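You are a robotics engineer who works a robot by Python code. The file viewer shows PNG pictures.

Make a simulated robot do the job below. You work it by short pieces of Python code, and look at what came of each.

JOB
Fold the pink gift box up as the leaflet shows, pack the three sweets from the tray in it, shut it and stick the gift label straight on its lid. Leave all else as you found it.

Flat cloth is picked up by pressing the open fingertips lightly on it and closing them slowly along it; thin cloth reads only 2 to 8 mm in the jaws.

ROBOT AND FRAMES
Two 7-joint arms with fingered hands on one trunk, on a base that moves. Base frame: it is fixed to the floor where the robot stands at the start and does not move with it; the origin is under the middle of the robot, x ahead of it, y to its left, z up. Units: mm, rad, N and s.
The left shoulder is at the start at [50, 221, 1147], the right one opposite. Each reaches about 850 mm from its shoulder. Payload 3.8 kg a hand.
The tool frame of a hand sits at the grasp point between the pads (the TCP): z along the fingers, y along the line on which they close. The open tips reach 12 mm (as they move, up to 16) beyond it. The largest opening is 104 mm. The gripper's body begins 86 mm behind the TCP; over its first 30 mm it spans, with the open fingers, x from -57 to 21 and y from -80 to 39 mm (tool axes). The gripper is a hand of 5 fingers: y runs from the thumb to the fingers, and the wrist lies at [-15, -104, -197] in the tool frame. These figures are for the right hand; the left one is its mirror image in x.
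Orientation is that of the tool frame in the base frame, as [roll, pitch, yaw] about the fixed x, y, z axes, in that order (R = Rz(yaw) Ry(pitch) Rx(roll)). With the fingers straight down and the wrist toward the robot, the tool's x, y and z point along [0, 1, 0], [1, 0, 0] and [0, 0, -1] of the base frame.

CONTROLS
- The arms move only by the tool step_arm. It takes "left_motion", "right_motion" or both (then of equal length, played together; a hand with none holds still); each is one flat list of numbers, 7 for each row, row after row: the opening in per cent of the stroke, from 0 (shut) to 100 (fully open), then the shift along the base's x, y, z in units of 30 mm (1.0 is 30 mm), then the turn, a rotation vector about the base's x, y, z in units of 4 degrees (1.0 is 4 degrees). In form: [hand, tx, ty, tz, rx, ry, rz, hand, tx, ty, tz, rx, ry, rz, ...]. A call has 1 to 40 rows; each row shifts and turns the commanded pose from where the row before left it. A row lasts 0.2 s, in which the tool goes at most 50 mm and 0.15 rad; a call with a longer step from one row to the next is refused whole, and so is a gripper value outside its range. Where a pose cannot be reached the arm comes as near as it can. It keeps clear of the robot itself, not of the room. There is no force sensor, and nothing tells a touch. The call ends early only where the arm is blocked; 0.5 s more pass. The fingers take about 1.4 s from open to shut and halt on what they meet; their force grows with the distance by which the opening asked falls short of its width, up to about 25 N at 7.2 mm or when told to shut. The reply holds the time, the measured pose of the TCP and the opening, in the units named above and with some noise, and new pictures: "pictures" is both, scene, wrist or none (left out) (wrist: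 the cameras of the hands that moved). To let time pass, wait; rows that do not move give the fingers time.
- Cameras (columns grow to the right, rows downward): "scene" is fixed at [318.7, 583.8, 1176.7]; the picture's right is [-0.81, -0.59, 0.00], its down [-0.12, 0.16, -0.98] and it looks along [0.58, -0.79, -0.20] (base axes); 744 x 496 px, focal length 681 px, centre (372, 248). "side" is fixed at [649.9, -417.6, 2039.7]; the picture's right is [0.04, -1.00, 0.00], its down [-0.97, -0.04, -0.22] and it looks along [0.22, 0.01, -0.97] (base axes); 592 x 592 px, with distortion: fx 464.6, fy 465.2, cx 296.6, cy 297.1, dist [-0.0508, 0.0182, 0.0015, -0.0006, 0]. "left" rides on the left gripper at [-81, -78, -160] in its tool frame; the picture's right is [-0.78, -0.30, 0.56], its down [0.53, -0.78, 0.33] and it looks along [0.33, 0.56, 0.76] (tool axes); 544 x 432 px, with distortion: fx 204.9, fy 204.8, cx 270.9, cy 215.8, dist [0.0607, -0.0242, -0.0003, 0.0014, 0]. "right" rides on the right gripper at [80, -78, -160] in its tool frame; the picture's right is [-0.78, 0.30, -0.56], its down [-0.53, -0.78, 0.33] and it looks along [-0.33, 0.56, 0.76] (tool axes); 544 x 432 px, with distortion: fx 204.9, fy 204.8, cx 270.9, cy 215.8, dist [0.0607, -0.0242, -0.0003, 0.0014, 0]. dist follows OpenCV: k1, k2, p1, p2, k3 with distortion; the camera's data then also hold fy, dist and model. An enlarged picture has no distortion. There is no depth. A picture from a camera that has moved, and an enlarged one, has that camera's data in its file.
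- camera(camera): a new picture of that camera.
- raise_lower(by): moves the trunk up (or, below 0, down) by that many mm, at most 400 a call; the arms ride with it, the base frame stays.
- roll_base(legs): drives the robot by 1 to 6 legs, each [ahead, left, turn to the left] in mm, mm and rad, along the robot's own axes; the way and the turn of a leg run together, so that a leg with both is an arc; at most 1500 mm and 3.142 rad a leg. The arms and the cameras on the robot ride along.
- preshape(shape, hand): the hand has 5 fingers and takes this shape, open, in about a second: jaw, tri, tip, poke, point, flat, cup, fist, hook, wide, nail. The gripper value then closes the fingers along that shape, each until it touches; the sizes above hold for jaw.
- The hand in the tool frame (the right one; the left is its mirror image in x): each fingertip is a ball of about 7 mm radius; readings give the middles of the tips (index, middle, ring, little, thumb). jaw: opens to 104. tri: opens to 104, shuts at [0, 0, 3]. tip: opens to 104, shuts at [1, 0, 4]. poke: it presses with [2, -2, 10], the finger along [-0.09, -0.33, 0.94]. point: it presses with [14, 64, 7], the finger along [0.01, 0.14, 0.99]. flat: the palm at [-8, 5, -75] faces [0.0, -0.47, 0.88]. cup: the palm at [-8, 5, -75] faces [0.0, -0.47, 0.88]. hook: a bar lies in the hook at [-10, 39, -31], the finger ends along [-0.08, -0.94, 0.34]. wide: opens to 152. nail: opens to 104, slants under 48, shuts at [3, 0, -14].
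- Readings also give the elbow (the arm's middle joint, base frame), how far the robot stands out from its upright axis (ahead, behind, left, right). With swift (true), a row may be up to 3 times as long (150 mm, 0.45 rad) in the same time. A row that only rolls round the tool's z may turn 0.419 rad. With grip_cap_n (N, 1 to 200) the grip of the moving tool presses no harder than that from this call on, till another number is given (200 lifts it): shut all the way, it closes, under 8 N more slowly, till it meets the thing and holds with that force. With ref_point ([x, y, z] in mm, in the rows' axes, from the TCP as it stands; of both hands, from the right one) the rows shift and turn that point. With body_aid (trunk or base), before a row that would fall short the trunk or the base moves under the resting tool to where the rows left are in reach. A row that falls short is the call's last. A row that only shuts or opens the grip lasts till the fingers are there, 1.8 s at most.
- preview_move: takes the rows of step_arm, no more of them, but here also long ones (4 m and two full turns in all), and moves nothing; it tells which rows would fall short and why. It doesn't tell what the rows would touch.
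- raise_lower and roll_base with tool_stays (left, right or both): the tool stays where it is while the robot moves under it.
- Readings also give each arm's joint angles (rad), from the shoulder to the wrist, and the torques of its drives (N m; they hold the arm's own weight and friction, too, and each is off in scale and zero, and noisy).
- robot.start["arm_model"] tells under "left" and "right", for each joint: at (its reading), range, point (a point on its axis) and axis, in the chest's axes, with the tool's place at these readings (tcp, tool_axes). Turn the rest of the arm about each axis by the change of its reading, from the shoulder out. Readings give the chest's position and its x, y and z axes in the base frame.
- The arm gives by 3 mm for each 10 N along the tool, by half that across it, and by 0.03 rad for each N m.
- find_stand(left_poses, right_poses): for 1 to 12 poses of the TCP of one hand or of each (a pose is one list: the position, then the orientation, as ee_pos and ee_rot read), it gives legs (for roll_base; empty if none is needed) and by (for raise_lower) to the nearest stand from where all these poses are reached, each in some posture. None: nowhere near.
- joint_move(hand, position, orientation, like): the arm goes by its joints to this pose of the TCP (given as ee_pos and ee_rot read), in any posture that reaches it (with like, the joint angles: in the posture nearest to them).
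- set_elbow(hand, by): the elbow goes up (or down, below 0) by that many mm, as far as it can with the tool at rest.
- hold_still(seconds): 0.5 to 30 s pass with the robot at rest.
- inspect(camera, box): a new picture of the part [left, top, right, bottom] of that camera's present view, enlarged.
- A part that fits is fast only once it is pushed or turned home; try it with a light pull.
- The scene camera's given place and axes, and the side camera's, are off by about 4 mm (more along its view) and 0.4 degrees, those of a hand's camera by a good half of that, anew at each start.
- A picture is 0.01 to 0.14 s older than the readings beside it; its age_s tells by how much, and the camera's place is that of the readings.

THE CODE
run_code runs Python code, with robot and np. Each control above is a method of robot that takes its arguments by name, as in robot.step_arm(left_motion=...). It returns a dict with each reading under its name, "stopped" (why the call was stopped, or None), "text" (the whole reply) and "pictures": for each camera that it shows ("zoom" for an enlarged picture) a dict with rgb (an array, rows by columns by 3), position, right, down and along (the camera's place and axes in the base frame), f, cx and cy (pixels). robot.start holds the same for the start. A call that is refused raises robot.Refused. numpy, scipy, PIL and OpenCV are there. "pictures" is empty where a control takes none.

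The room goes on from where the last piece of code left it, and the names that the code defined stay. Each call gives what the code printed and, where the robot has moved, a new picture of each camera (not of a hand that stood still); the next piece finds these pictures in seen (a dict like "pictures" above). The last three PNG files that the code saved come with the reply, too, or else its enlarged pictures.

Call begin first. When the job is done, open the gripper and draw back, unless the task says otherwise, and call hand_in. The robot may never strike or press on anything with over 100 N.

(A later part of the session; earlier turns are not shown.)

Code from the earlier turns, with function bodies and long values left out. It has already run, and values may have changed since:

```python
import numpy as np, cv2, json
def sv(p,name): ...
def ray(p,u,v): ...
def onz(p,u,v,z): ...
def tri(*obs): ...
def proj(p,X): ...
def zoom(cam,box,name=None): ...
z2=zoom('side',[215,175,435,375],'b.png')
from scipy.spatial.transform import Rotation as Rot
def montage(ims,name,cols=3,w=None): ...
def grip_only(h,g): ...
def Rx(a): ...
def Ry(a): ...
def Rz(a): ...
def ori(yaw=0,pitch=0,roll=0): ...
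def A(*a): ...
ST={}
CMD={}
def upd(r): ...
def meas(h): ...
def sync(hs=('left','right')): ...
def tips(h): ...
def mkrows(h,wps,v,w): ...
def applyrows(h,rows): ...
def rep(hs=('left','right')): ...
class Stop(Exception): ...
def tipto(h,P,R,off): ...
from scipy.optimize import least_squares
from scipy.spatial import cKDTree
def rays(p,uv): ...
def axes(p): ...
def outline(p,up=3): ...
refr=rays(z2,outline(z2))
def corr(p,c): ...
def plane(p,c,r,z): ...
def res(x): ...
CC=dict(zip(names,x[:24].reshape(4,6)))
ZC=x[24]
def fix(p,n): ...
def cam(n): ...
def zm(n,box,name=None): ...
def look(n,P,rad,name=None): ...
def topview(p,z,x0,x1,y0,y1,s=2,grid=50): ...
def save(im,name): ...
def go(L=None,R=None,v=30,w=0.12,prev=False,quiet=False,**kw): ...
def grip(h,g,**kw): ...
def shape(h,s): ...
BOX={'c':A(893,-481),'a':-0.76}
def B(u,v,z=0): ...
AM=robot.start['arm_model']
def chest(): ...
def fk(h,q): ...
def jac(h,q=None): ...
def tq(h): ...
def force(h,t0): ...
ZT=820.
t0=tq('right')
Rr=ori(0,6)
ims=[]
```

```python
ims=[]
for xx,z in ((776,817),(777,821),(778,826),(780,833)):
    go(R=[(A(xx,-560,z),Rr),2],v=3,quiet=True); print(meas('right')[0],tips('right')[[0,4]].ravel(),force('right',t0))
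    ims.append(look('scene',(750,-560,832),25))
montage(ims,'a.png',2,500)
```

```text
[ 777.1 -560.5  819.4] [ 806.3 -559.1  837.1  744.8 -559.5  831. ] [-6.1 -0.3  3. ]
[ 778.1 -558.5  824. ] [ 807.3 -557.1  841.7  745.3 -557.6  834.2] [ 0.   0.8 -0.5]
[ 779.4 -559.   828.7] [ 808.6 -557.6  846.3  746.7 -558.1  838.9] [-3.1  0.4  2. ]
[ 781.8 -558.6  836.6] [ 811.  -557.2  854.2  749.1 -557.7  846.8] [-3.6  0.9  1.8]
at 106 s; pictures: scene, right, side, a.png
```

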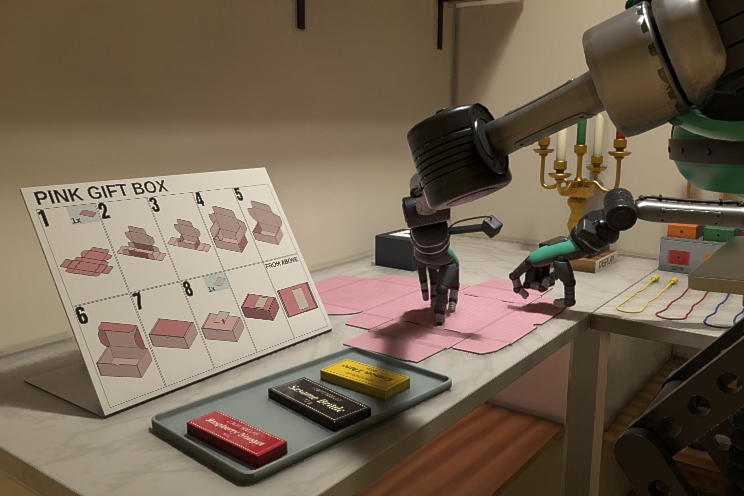

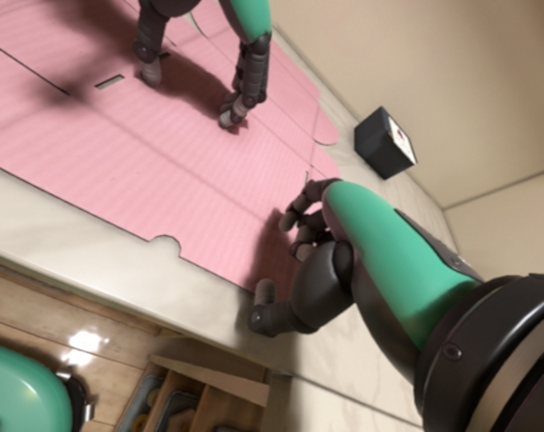

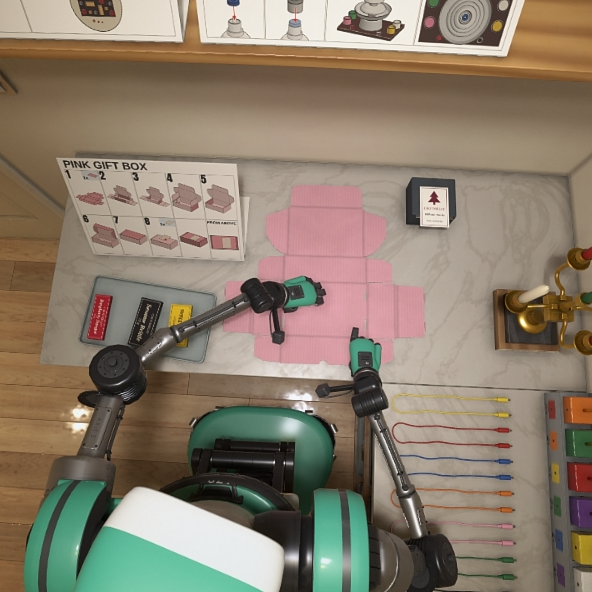

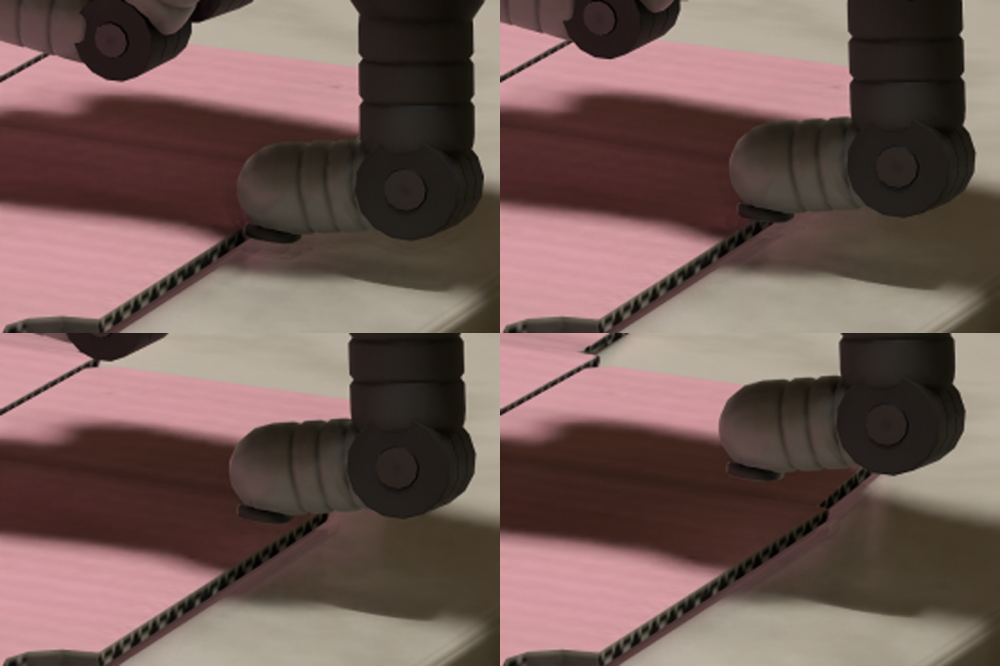

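```python
def ftool(h,i,n=1):
    return np.array(ST[h+'_fingertips'][i],float)
def at(P,R,off): return np.array(P,float)-R@np.array(off,float)
go(R=[(A(755,-530,850),ori(0,12))],v=10,quiet=True)
grip('right',53); print(ST['right_fingertips'])
off=ftool('right',4); Rr=ori(0,12)
go(R=[(at((734,-530,840),Rr,off),Rr),2],v=10,quiet=True); t0=tq('right')
ims=[]
for z in (833,830,827,824):
    go(R=[(at((734,-530,z),Rr,off),Rr),2],v=3,quiet=True); print(z,meas('right')[0]-CMD['right'][0],tips('right')[[0,4]].ravel(),force('right',t0))
    ims.append(look('scene',(745,-530,828),22))
montage(ims,'a.png',2,500)
```

```text
[[0.5, 34.7, -8.4], [-8.1, -3.9, -46.9], [-24.7, -6.6, -55.6], [-36.0, -8.0, -61.6], [0.4, -35.0, -9.6]]
833 [1.4 2.9 1.2] [ 803.8 -527.   847.5  735.3 -527.7  834.4] [-0.4 -0.5 -0.1]
830 [2.5 1.9 1.8] [ 804.9 -528.   845.1  736.4 -528.7  832. ] [ 1.1  0.1 -1.4]
827 [1.7 1.7 4.1] [ 804.1 -528.2  844.4  735.6 -528.9  831.3] [ 0.7  0.5 -1.3]
824 [2.8 2.2 3.2] [ 805.2 -527.7  840.5  736.7 -528.1  827.5] [-1.3 -0.4  3. ]
at 113 s; pictures: scene, right, side, a.png
```

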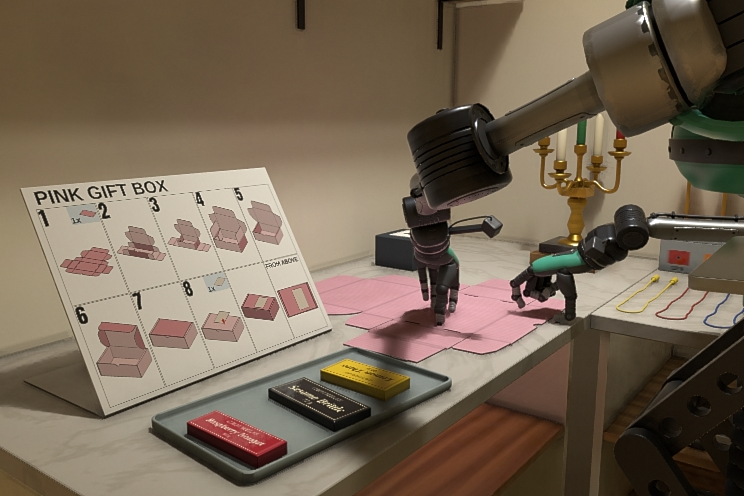

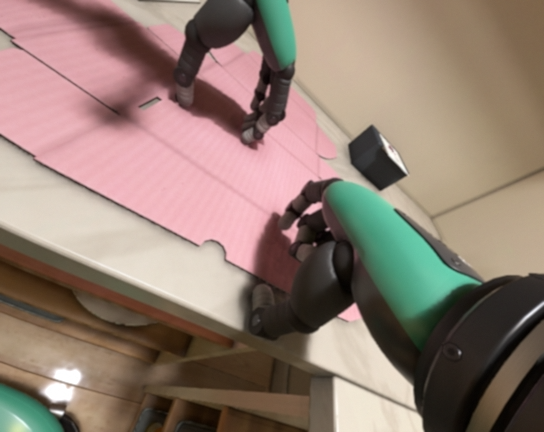

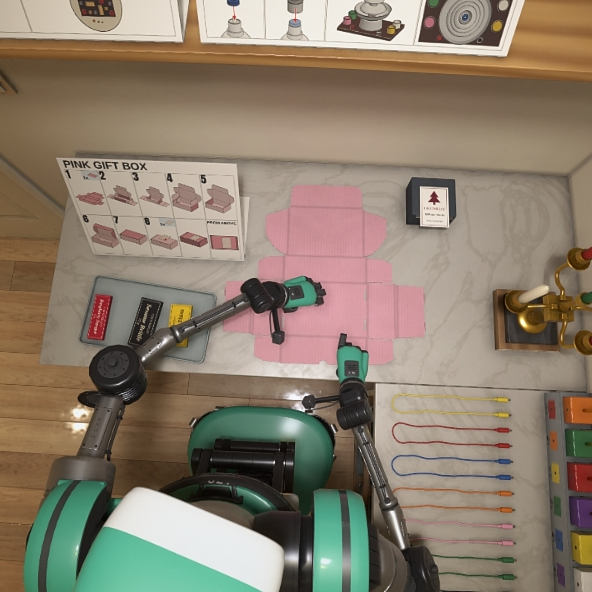

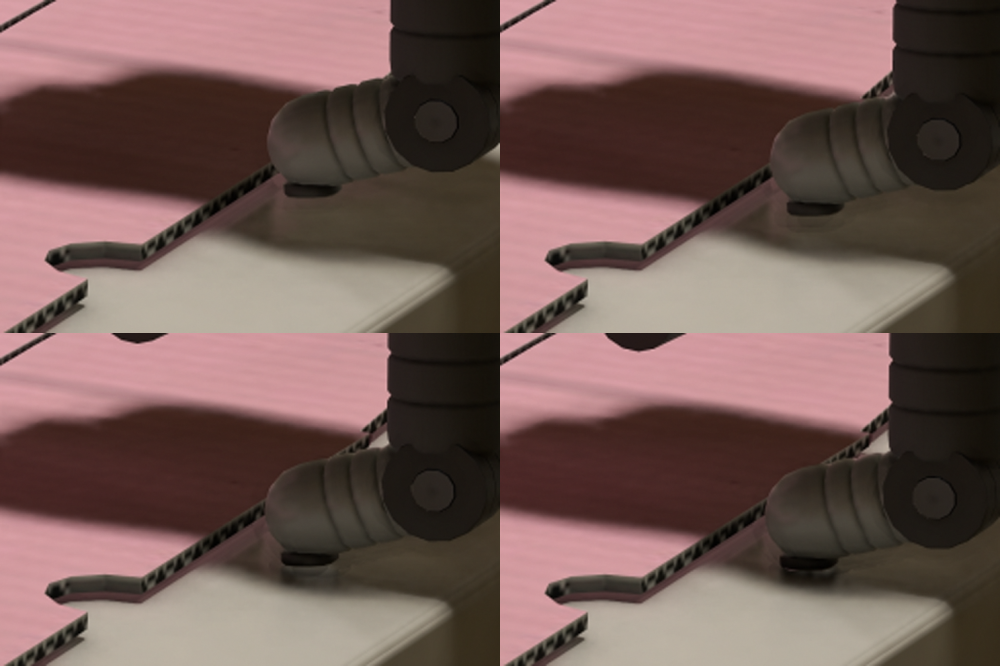

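```python
ims=[]
for xx,z in ((742,824.5),(746,824.5),(747,830),(748.5,836),(751,843),(754,850)):
    go(R=[(at((xx,-530,z),Rr,off),Rr),2],v=3,quiet=True); print(z,meas('right')[0]-CMD['right'][0],tips('right')[[0,4]].ravel(),force('right',t0))
    ims.append(look('scene',(750,-530,835),25))
montage(ims,'a.png',3,450)
```

```text
824.5 [1.6 0.6 3.3] [ 812.1 -529.3  841.   743.6 -530.2  827.5] [-2.9  0.3  3.6]
824.5 [0.4 1.5 3.1] [ 814.9 -528.4  840.8  746.4 -529.3  827.3] [-4.9  0.5  4.7]
830 [1.  1.1 3.1] [ 816.4 -528.9  846.5  746.9 -528.2  832.1] [-4.5  0.8 -0.6]
836 [2.7 1.1 3.4] [ 819.6 -528.8  852.8  751.5 -528.9  839.8] [-4.2 -0.3  1.5]
843 [0.5 1.  1.8] [ 819.9 -529.   858.2  751.8 -529.   845.2] [-0.   1.1 -1.4]
850 [1.8 0.8 2.8] [ 824.2 -529.1  866.2  756.1 -529.2  853.2] [-2.2  0.4 -0.4]
at 119 s; pictures: scene, right, side, a.png
```

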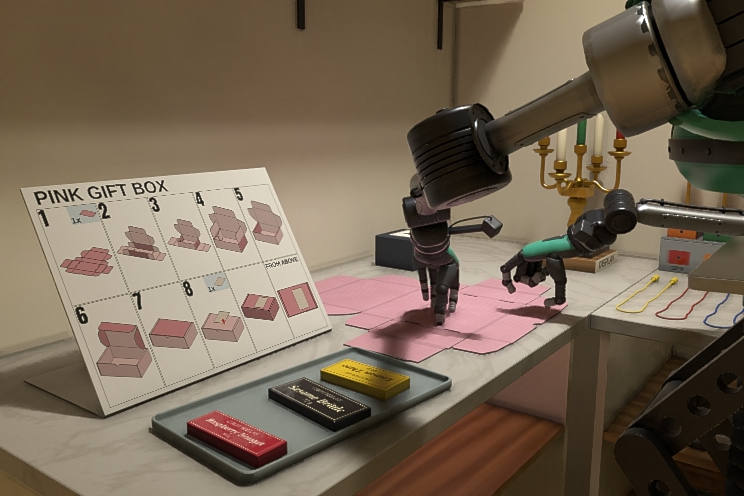

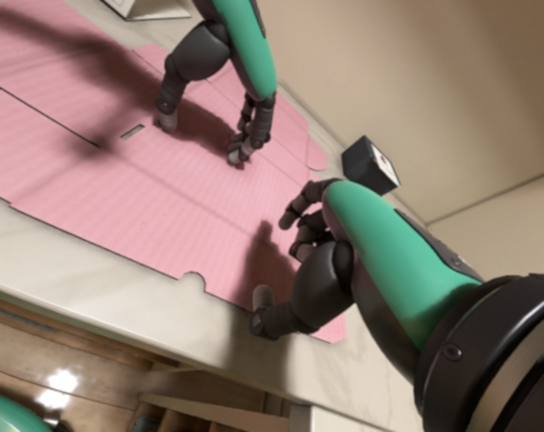

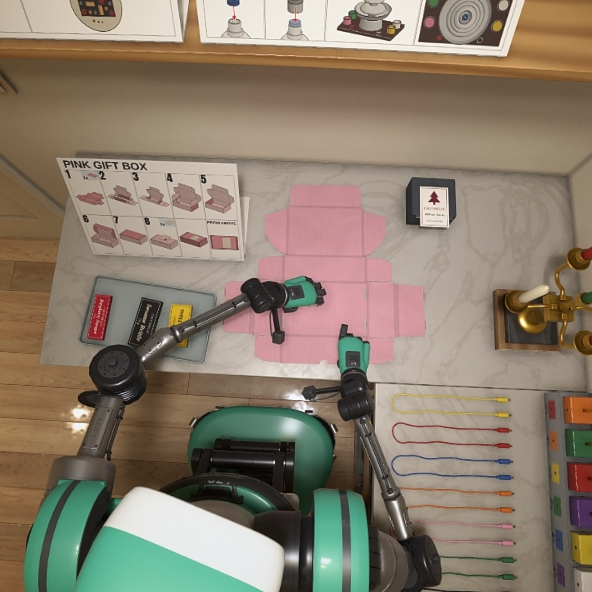

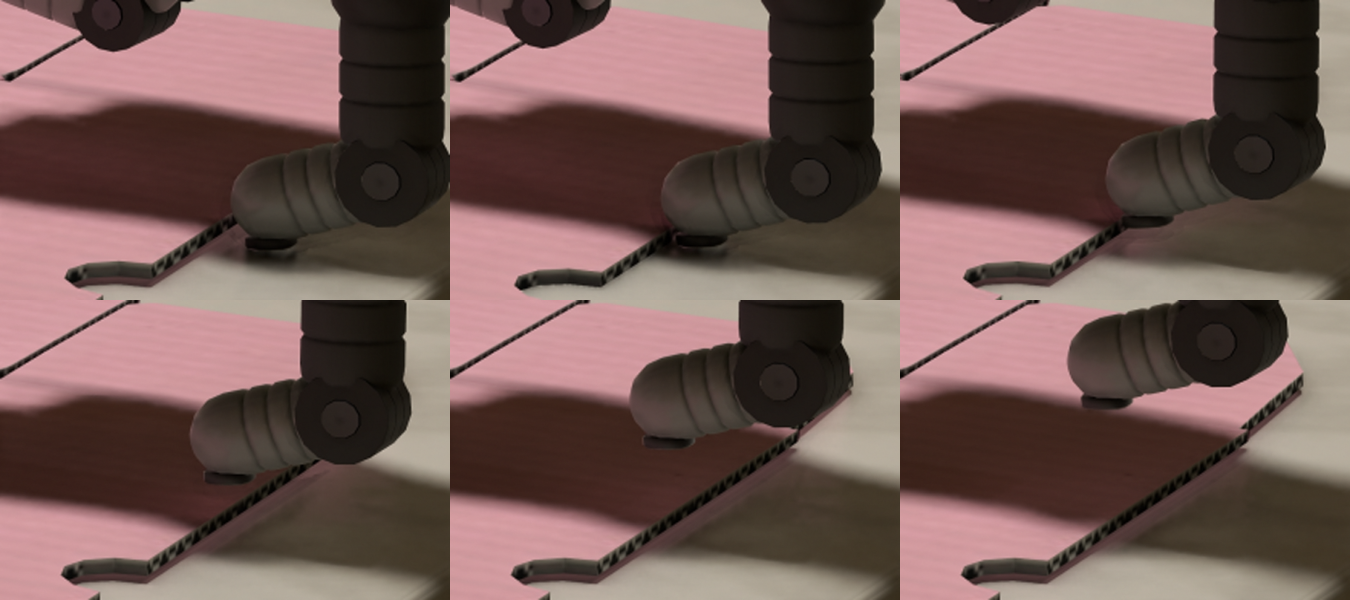

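```python
def mir(poly): return [(u,-v) for u,v in poly]
earF=[(-76,113),(-76,179),(-80,183),(-129,183),(-142,158),(-146,113)]
earB=[(-u,v) for u,v in earF]
flap=[(148,104.5),(152,120),(163,136),(185,154),(211,168),(264,168),(284,104.5)]
outer=[(-75.5,116),(-75.5,188),(75.5,188),(75.5,116)]; rim=[(-73,188),(-73,195),(73,195),(73,188)]; inner=[(-71,195),(-68.5,266),(68.5,266),(71,195)]
# name:(parent, hinge point, outward dir, polygon)
PAN={'base':(None,None,None,[(-74.5,-116),(-74.5,116),(74.5,116),(74.5,-116)]),
'F':('base',(-74.5,0),(-1,0),[(-74.5,-113),(-147,-113),(-147,-10),(-137,0),(-147,10),(-147,113),(-74.5,113)]),
'K':('base',(74.5,0),(1,0),[(74.5,-113),(147.5,-113),(147.5,113),(74.5,113)]),
'lid':('K',(147.5,0),(1,0),[(147.5,-104.5),(292.5,-104.5),(292.5,104.5),(147.5,104.5)]),
'tuck':('lid',(292.5,0),(1,0),[(292.5,-100),(340,-100),(354,-94),(359.5,-80),(359.5,80),(354,94),(340,100),(292.5,100)])}
for s,sg in(('L',1),('R',-1)):
    m=(lambda p:p) if sg>0 else mir
    PAN['eF'+s]=('F',(0,113*sg),(0,sg),m(earF)); PAN['eK'+s]=('K',(0,113*sg),(0,sg),m(earB))
    PAN['fl'+s]=('lid',(0,104.5*sg),(0,sg),m(flap))
    PAN['o'+s]=('base',(0,116*sg),(0,sg),m(outer)); PAN['r'+s]=('o'+s,(0,188*sg),(0,sg),m(rim)); PAN['i'+s]=('r'+s,(0,195*sg),(0,sg),m(inner))
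ANG={k:0. for k in PAN}
def ptf(name,ang=None,box=None):
    ang=ANG if ang is None else {**ANG,**ang}; box=box or BOX
    par,hp,d,_=PAN[name]
    if par is None: return Rz(box['a']),A(box['c'][0],box['c'][1],ZT+1.5)
    Rp,tp=ptf(par,ang,box); ax=np.cross(A(*d,0),A(0,0,1)); Q=Rot.from_rotvec(ax*np.radians(ang[name])).as_matrix(); h=A(*hp,0)
    return Rp@Q, tp+Rp@(h-Q@h)
def PP(name,u,v,n=0,ang=None,box=None):
    Rm,t=ptf(name,ang,box); return t+Rm@A(u,v,n)
def overlay(p,names=None,col=(0,255,0)):
    im=p['rgb'].copy()
    for k in (names or PAN):
        P=np.array([PP(k,u,v) for u,v in PAN[k][3]]); P=np.r_[P,P[:1]]
        Q=np.concatenate([np.linspace(P[i],P[i+1],6) for i in range(len(P)-1)])
        if ((Q-p['position'])@p['along']).min()<20: continue
        uv=proj(p,Q)-0.5
        if np.abs(uv).max()>5000: continue
        cv2.polylines(im,[(uv*8).astype(np.int32)],False,col,1,cv2.LINE_AA,3)
    return im
def pinkmask(p):
    lab=cv2.cvtColor(cv2.GaussianBlur(p['rgb'],(0,0),0.8),cv2.COLOR_RGB2LAB).astype(float)
    return (lab[...,1]-128-0.3*(lab[...,2]-128)>8)
def fitflat(p,names=None):
    # box pose from the outline of panels that lie flat
    names=names or list(PAN)
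    c=outline(p)[::6]; o=p['position']; d=rays(p,c)@np.array([p['right'],p['down'],p['along']]); X=(o+d*((ZC-o[2])/d[:,2:3]))[:,:2]
    def f(x):
        q=(X-x[:2])@Rz(x[2])[:2,:2]; return REFT.query(q)[0]
    s=least_squares(f,[*BOX['c'],BOX['a']],loss='cauchy',f_scale=3); s=least_squares(f,s.x,loss='cauchy',f_scale=0.8)
    BOX['c']=s.x[:2]; BOX['a']=s.x[2]; print('box',s.x,'inl',(f(s.x)<1.5).mean().round(2))
REF=(plane(z2,CC['side'],refr,ZC)-A(893,-481))@Rz(-0.76)[:2,:2]; REFT=cKDTree(REF)
go(R=[(A(740,-680,930),Rr)],quiet=True)
fitflat(zm('side',[215,175,435,375]))
p,R=CMD['left']
go(L=[(p+A(-30,0,0),R),1],v=8)
fitflat(zm('side',[215,175,435,385]))
```

```text
box [ 897.2 -481.3    0.8] inl 0.72
L [ 872.2 -421.4  834. ] err [ 2.2 -1.4  6. ] [-0.2 -0.4 -0.2] w 60.1 q [1.21, 0.15, -1.68, 1.2, 1.35, -0.64, -0.17]
box [ 897.2 -481.3    0.8] inl 0.69
at 123 s; pictures: scene, right, left, side, 170_zoom.png, 172_zoom.png
```

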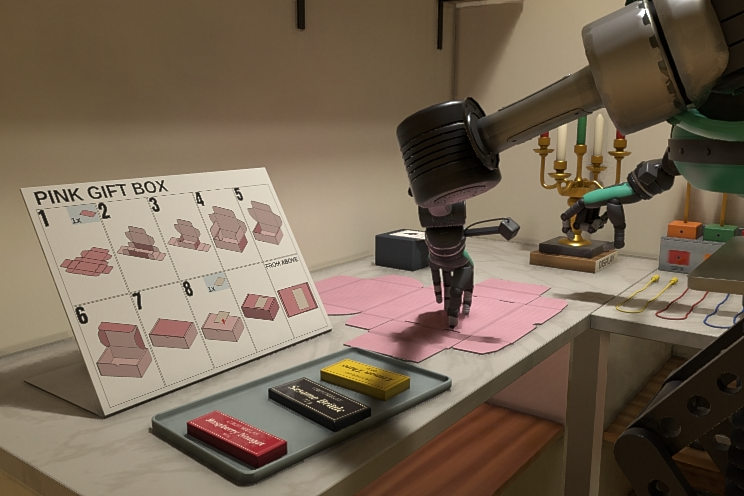

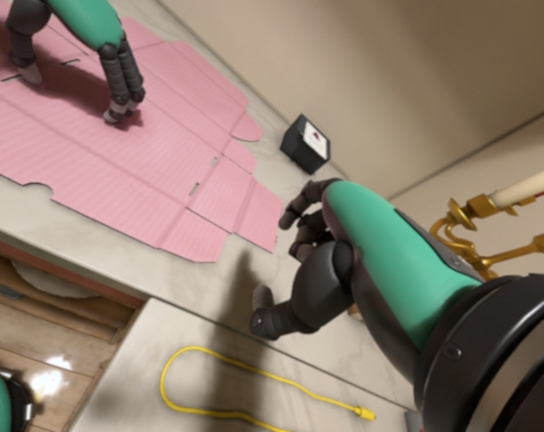

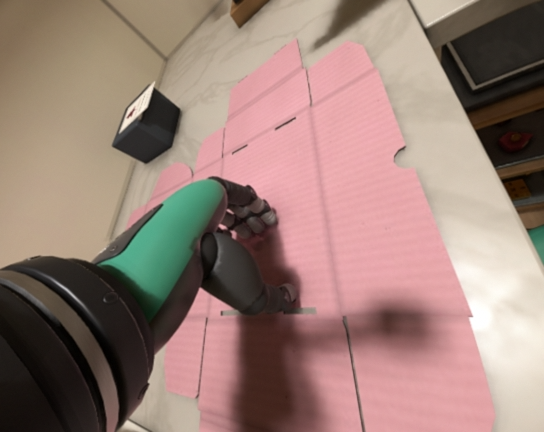

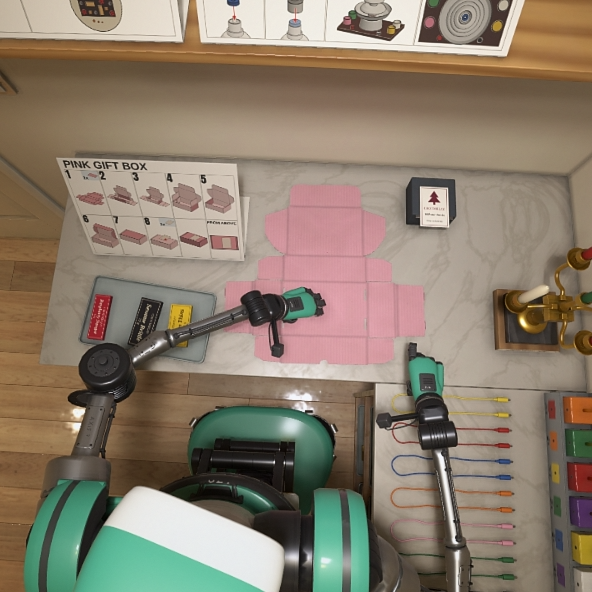

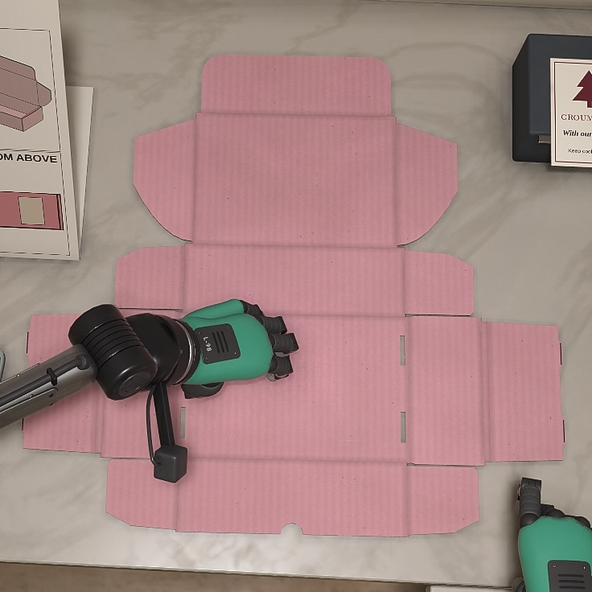

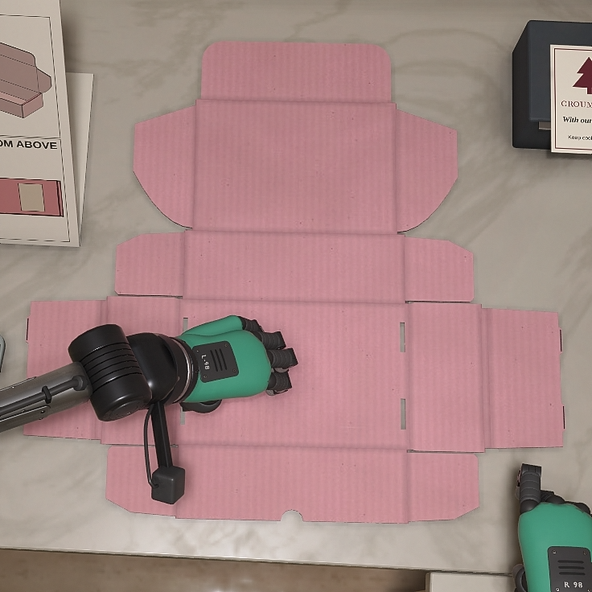

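```python
def nopic(): save(np.zeros((8,8,3),np.uint8),'a.png')
p,R=CMD['left']
go(L=[(p+A(0,0,60),R,100)],quiet=True)
shape('left','flat'); print(ST['left_fingertips'])
Rl=ori(-80,0); offL=A(11.5,106,-19)
go(L=[(at((905,-500,880),Rl,offL),Rl),(at((905,-500,838),Rl,offL),Rl),2],v=20); t0=tq('left')
for z in (832,826,820,815):
    go(L=[(at((905,-500,z),Rl,offL),Rl),2],v=3,quiet=True); print(z,meas('left')[0]-CMD['left'][0],tips('left')[:,2],force('left',t0))
p,R=CMD['left']
go(L=[(p+A(-20,0,0),R),1],v=6)
fitflat(zm('side',[215,175,435,385]))
save(look('scene',(880,-450,850),80),'a.png')
```

```text
[[-10.4, 92.9, -21.1], [11.1, 103.5, -16.9], [32.4, 94.9, -21.3], [52.9, 71.9, -31.9], [-47.2, 52.7, -45.0]]
L [ 874.6 -399.3  819.8] err [-0.7 -1.7  0.8] [-0.3  0.4  0.1] w 0.0 q [1.15, 0.17, -1.59, 1.11, 1.56, -0.71, -0.6]
832 [ 0.9 -2.7  0.7] [839.3 832.8 838.2 850.4 861. ] [ 2.  -0.5 -1.1]
826 [-0.8 -1.9  2. ] [834.8 828.9 833.7 845.9 856.4] [ 0.7 -0.3  2. ]
820 [-0.4 -1.3  4.2] [832.3 828.6 831.5 843.6 853.2] [1.2 0.9 6.1]
815 [ 1.8 -3.   6.2] [831.1 827.2 830.4 842.1 851.2] [1.3 0.6 9.7]
L [ 859.1 -401.2  802.1] err [ 3.8 -3.6  6.1] [-2.3 -0.5  1.1] w 0.0 q [1.12, 0.2, -1.63, 1.17, 1.53, -0.62, -0.56]
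box [ 894.6 -481.     0.6] inl 0.62
at 132 s; pictures: scene, left, side, a.png
```

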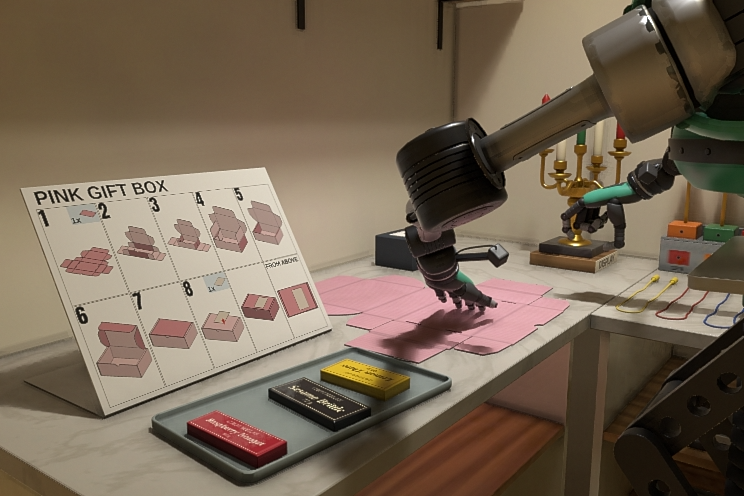

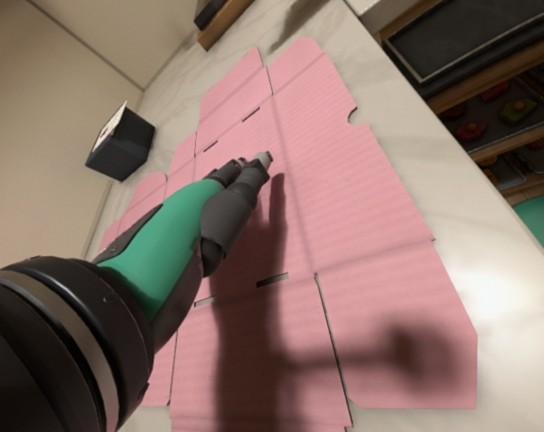

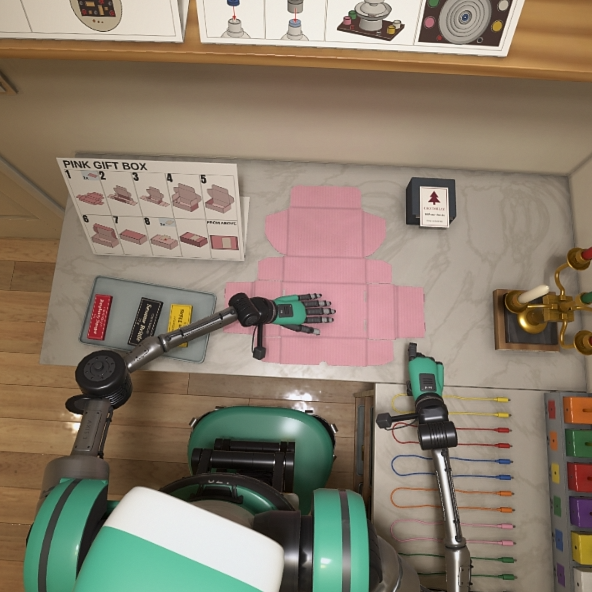

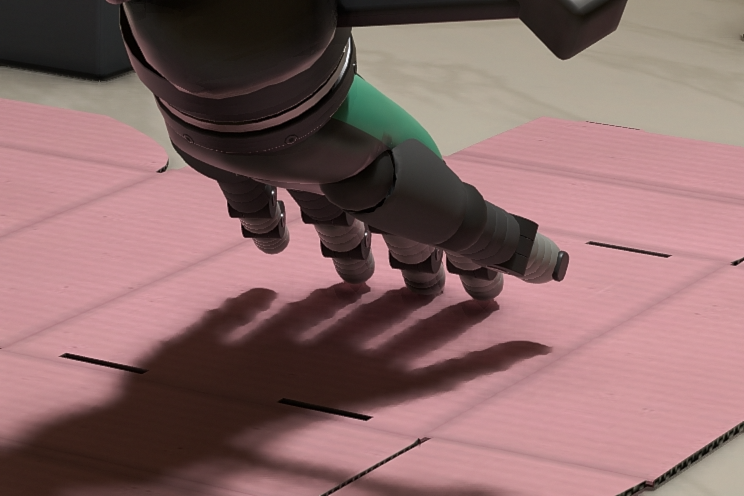

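```python
print(ST['left_fingertips'],force('left',t0))
p,R=CMD['left']
go(L=[(p+A(-20,0,0),R),1],v=6)
fitflat(zm('side',[215,175,435,385])); print(tips('left'),force('left',t0))
nopic()
```

```text
[[-12.0, 96.0, -25.2], [14.0, 107.8, -20.0], [31.7, 98.4, -24.4], [54.6, 77.4, -36.9], [-41.3, 57.7, -46.8]] [ 6.7 -1.   8.8]
L [ 839.6 -400.9  803.4] err [ 4.3 -3.3  7.4] [-2.4 -0.5  1.1] w 0.0 q [1.12, 0.25, -1.66, 1.27, 1.45, -0.59, -0.45]
box [ 888.  -480.3    0.3] inl 0.61
[[ 846.  -496.3  832.7]
 [ 871.  -502.3  826.8]
 [ 889.3 -490.3  832. ]
 [ 907.7 -464.8  843.6]
 [ 809.7 -463.5  852.6]] [ 7.3 -1.6  9.1]
at 134 s; pictures: scene, left, side, a.png
```

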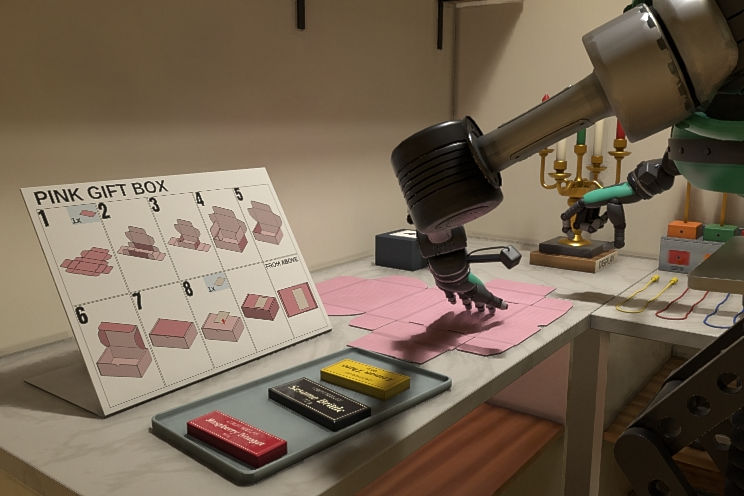

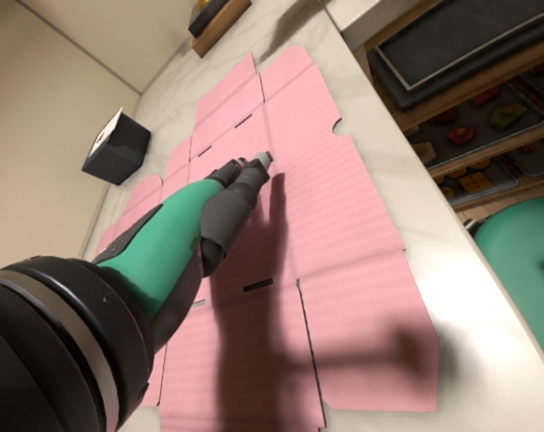

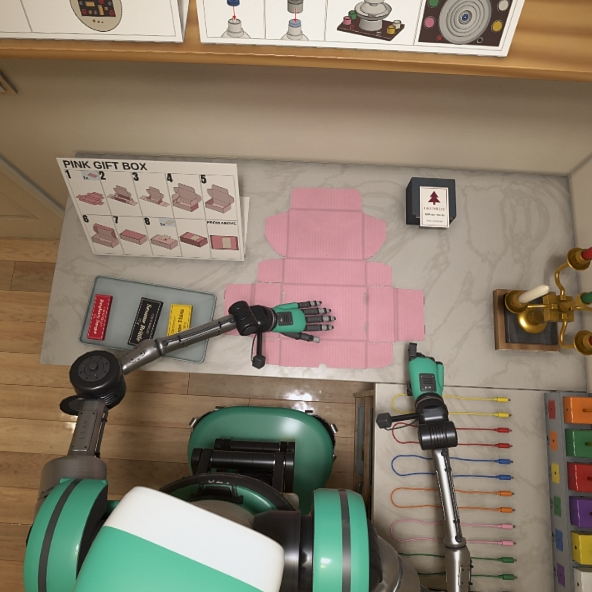

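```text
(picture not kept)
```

```python
ZT=818.5
p,R=CMD['left']
go(L=[(p+A(0,0,90),R,100)],R=[(A(880,-700,930),ori(10),100)],quiet=True)
shape('left','point'); shape('right','point')
print(ST['left_fingertips'],ST['right_fingertips'])
PL=A(-14,62,0); PR=A(14,62,0)
Rl=ori(-15,5); Rr=ori(10,5)
def both(u,z,v=222): return dict(L=[(at(B(u,v,z),Rl,PL),Rl)],R=[(at(B(u,-v,z),Rr,PR),Rr)])
go(**both(86,60)); go(**both(86,14),v=10); 
go(**both(86,5),v=3); go(L=[2],R=[2]); print(tips('left')[0],tips('right')[0])
montage([look('scene',B(80,222,10),50),look('side',B(0,0,0),300)],'a.png',2)
```

```text
[[-13.6, 61.4, 0.1], [9.6, -7.3, -56.2], [25.2, -9.8, -62.0], [37.1, -9.5, -66.4], [-17.6, 31.4, -27.0]] [[13.7, 65.5, -1.5], [-9.2, -7.8, -52.3], [-26.1, -9.8, -56.7], [-37.5, -8.9, -60.1], [19.5, 31.6, -27.5]]
L [ 918.3 -230.4  874.8] err [ 1.5 -2.   1.7] [-0.3 -0.1 -0.2] w 96.4 q [1.1, 0.67, -1.5, 1.75, 0.47, -0.96, 1.1]
R [ 917.9 -725.2  874.9] err [1.1 1.2 1.8] [-0.1  0.1 -0. ] w 0.0 q [0.24, 1.07, -0.3, 1.5, 1.19, -0.73, -0.15]
L [ 917.9 -229.5  828.4] err [ 1.1 -1.1  1.3] [-0.4 -0.  -0.2] w 96.4 q [1.04, 0.63, -1.54, 1.65, 0.39, -0.88, 1.15]
R [ 916.9 -724.2  830.7] err [0.1 2.2 3.6] [-0.   0.2 -0. ] w 0.0 q [0.25, 0.99, -0.34, 1.39, 1.18, -0.67, -0.23]
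L [ 917.3 -230.1  819.7] err [ 0.5 -1.7  1.6] [-0.5 -0.2 -0.3] w 0.0 q [1.02, 0.62, -1.54, 1.63, 0.37, -0.86, 1.15]
R [ 918.7 -726.1  820.1] err [1.9 0.3 2. ] [-0.1  0.  -0. ] w 0.0 q [0.25, 0.97, -0.35, 1.37, 1.18, -0.65, -0.25]
L [ 917.2 -230.1  819.6] err [ 0.4 -1.7  1.5] [-0.5 -0.2 -0.3] w 96.0 q [1.02, 0.62, -1.54, 1.63, 0.36, -0.86, 1.15]
R [ 918.5 -726.1  820. ] err [1.7 0.3 1.9] [-0.1  0.  -0. ] w 95.9 q [0.25, 0.97, -0.35, 1.37, 1.18, -0.65, -0.25]
[ 974.4 -260.1  826.1] [ 976.3 -701.9  825.4]
at 144 s; pictures: scene, right, left, side, a.png
```

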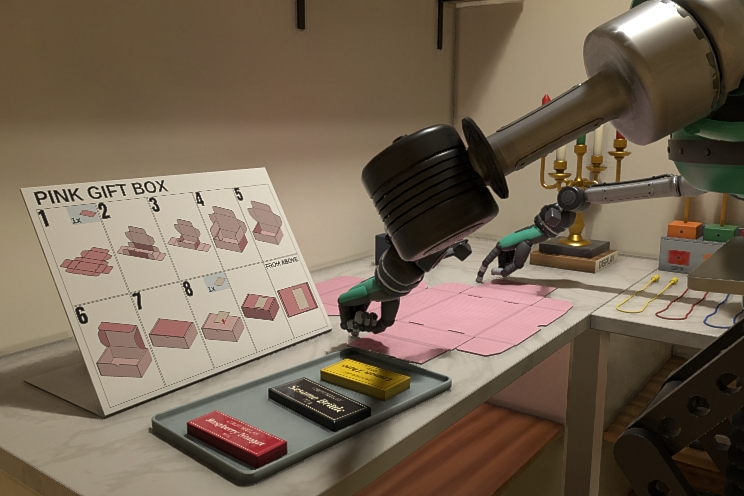

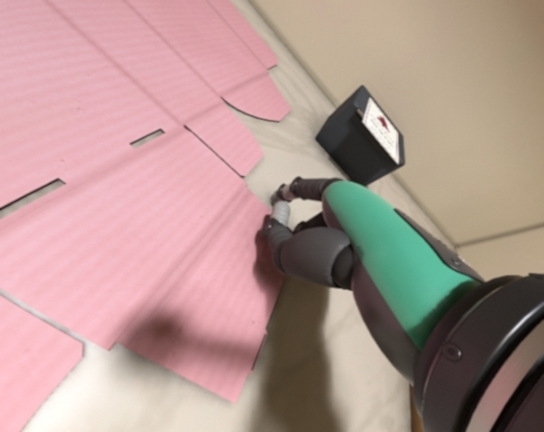

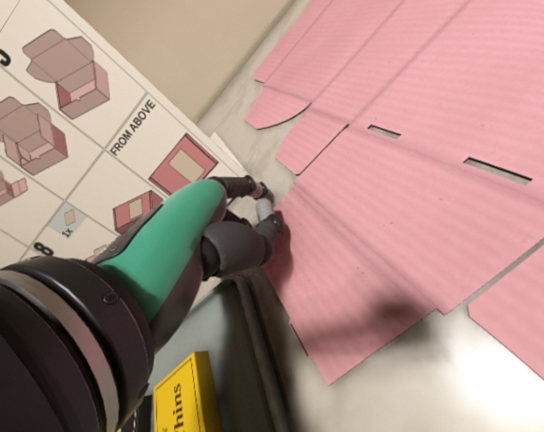

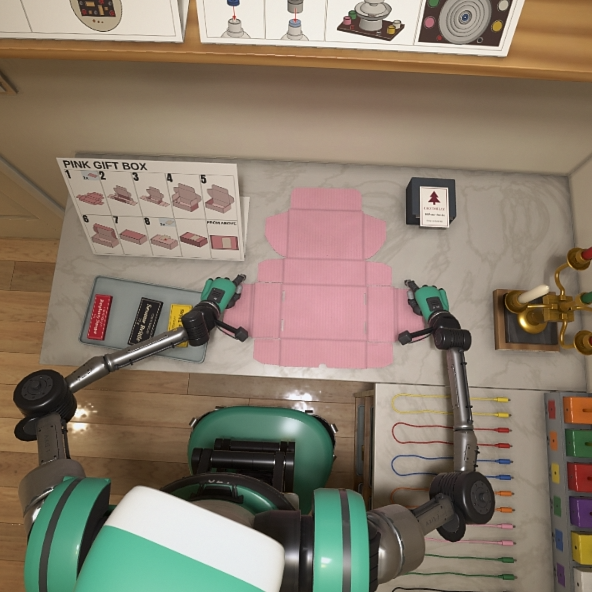

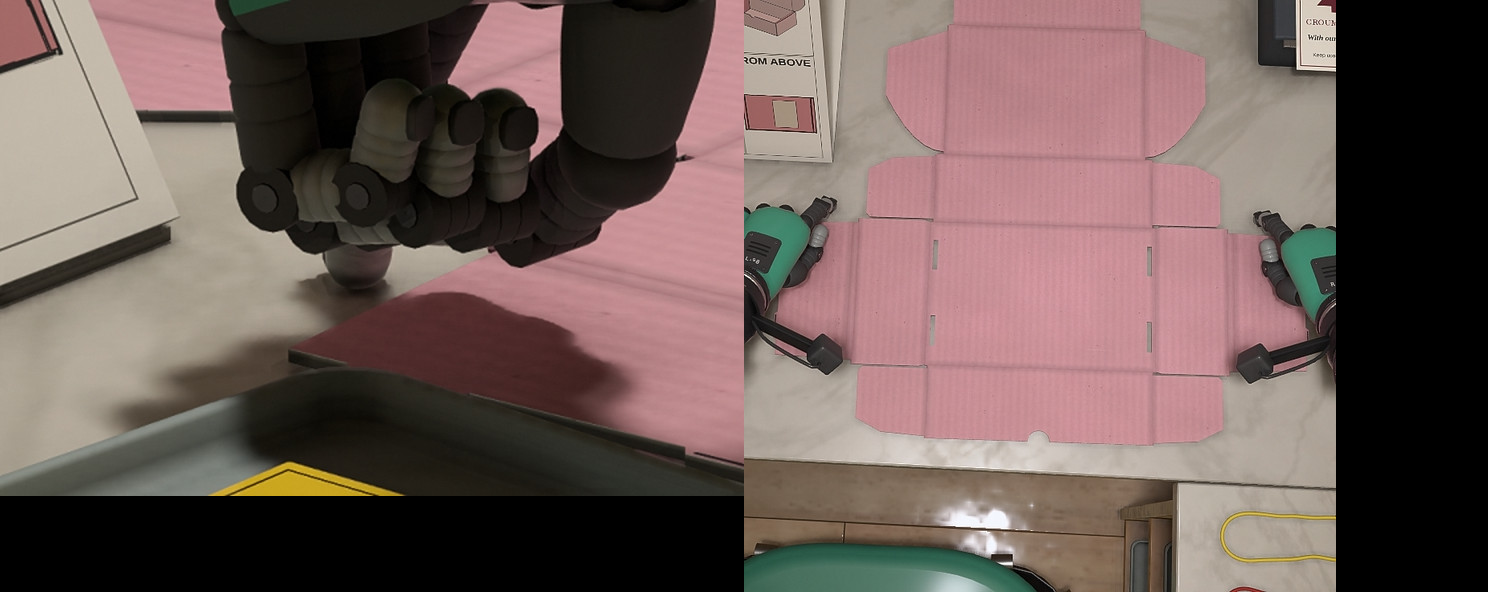

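```python
pl,Rl=CMD['left'];pr,Rr=CMD['right']
go(L=[(pl+A(-61,0,-0.5),Rl),1],R=[(pr+A(-59,0,-0.5),Rr),1],v=6)
go(L=[(pl+A(-55,0,60),Rl)],R=[(pr+A(-53,0,60),Rr)],v=15,quiet=True)
BOX['c']=BOX['c']-A(50,0)
p=zm('side',[205,185,445,405]); fitflat(p); save(overlay(p),'a.png')
```

```text
L [ 857.3 -229.8  820.2] err [ 1.5 -1.4  2.6] [-0.4 -0.2 -0.3] w 96.0 q [0.95, 0.71, -1.55, 1.85, 0.24, -0.96, 1.26]
R [ 859.2 -725.1  820.6] err [1.4 1.3 3. ] [-0.  -0.2  0.2] w 0.0 q [-0.08, 1.15, -0.23, 1.59, 1.19, -0.52, -0.11]
box [ 838.3 -480.7    0.5] inl 0.86
at 149 s; pictures: scene, right, left, side, a.png
```

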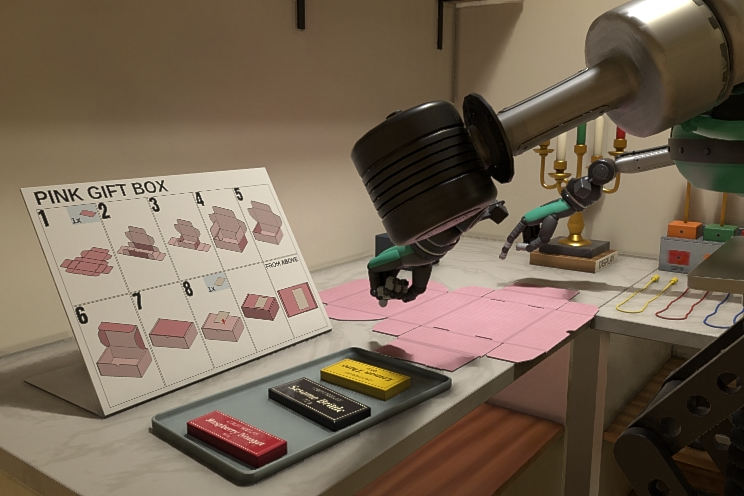

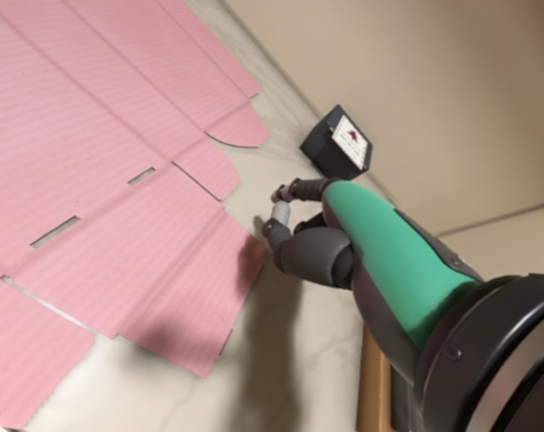

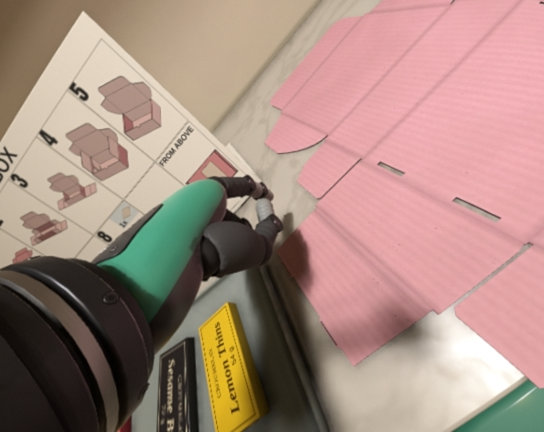

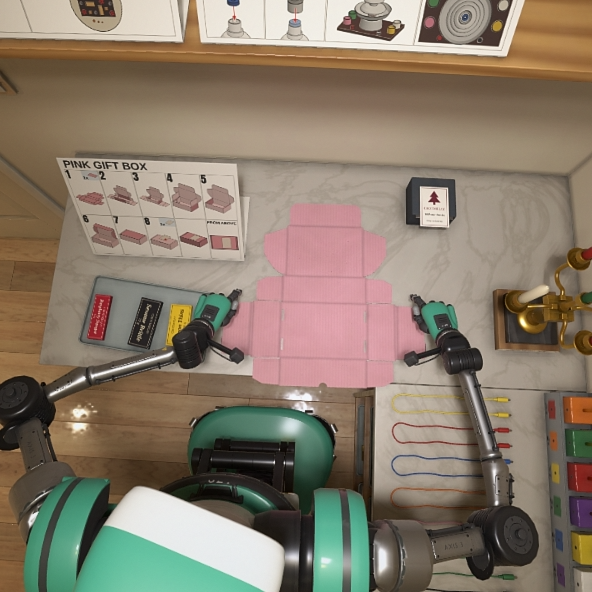

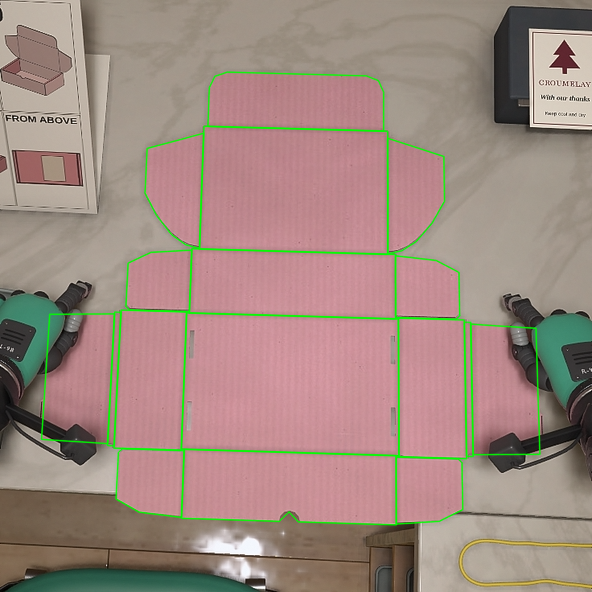

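```python
go(L=[(A(850,-300,930),ori(-60))],R=[(A(790,-620,920),ori(0,10))],quiet=True)
shape('left','flat'); shape('right','nail'); grip('right',53)
Rl=ori(-85,0); offL=A(11.5,106,-19)
go(L=[(at(B(15,10,60),Rl,offL),Rl),(at(B(15,10,16),Rl,offL),Rl)],v=20,quiet=True)
go(L=[(at(B(15,10,-3),Rl,offL),Rl),1],v=4)
TH=A(0.4,-35,-9.6); Rr=ori(0,27)
go(R=[(at((672,-540,860),Rr,TH),Rr),(at((672,-540,805),Rr,TH),Rr)],v=15,quiet=True)
go(R=[(at((695,-540,805),Rr,TH),Rr),1],v=6); print(tips('right'))
save(look('scene',(720,-540,830),50),'a.png')
```

```text
L [ 834.4 -367.9  802.3] err [ 1.9 -1.9  5.8] [-1.9 -0.3  0.2] w 96.1 q [1.1, 0.33, -1.62, 1.32, 1.55, -0.66, -0.66]
R [ 729.4 -539.7  812.8] err [-1.1  0.7  0.5] [ 0.1 -0.1  0.2] w 54.8 q [-0.77, 0.32, 0.03, 2.19, -0.31, -0.28, 0.6]
[[ 757.  -540.   837.5]
 [ 704.6 -549.3  853.2]
 [ 697.3 -564.5  858.6]
 [ 694.7 -575.7  864.2]
 [ 692.5 -539.3  805.6]]
at 163 s; pictures: scene, right, left, side, a.png
```

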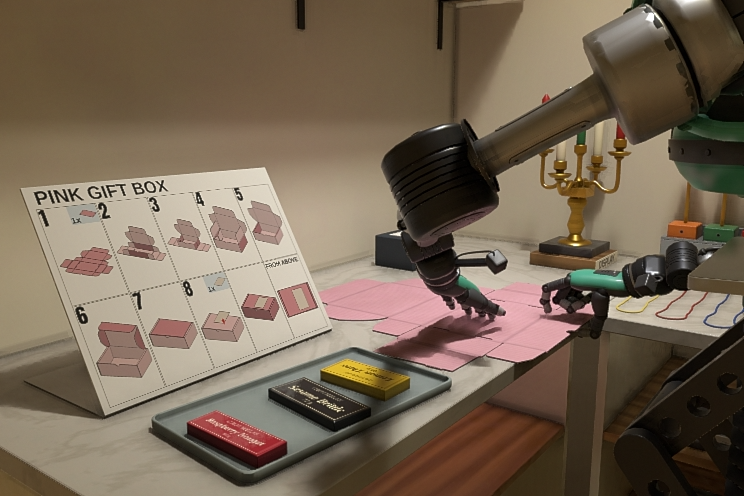

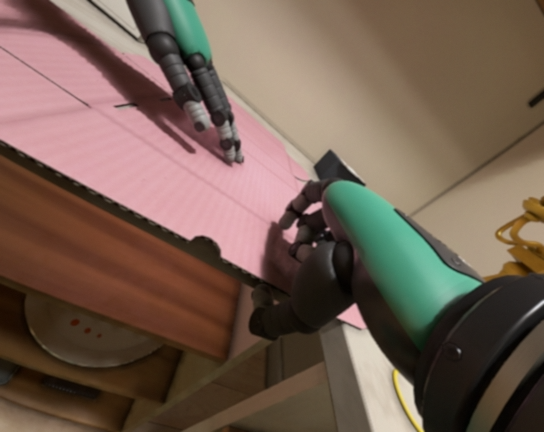

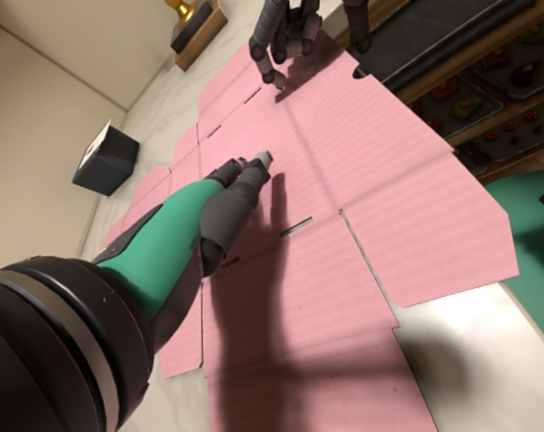

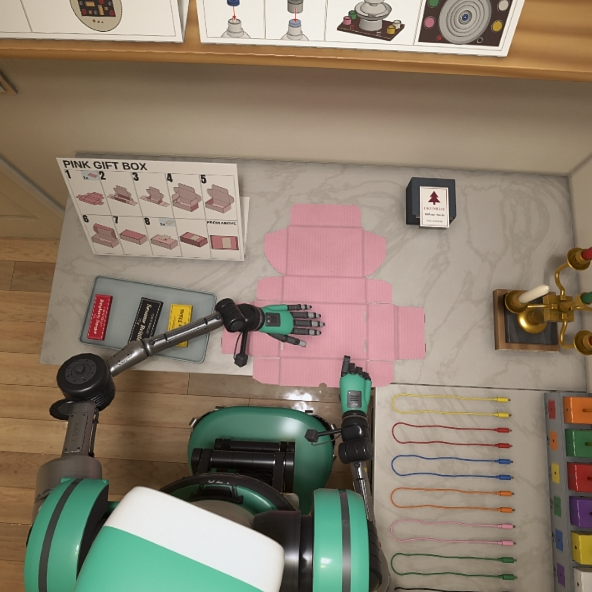

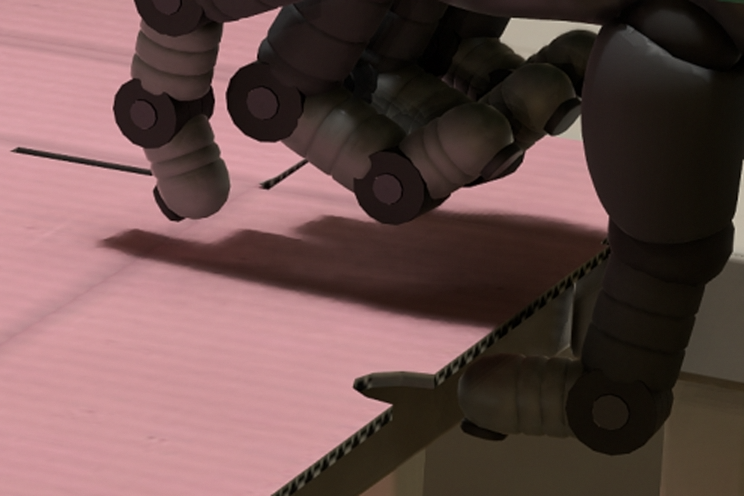

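```python
def fw(th,r,pitch,v=-59,n=-10): 
    R=ori(0,pitch); return (at(PP('F',-74.5-r,v,n,{'F':th}),R,TH),R)
go(R=[(at((700,-540,806),Rr,TH),Rr)]+[fw(t,r,p) for t,r,p in [(5,64,27),(15,62,25),(25,60,22),(35,59,20),(45,59,18)]]+[1],v=6)
print(tips('right')[4]); ANG['F']=45
save(overlay(look('scene',(780,-500,850),90),['F','base']),'a.png')
```

```text
R [ 750.6 -540.1  855.8] err [-1.1  1.  -0.5] [-0.2 -0.2  0.2] w 54.8 q [-0.66, 0.56, 0.01, 2.33, -0.07, -0.68, 0.61]
[ 713.1 -539.7  854.4]
at 166 s; pictures: scene, right, side, a.png
```

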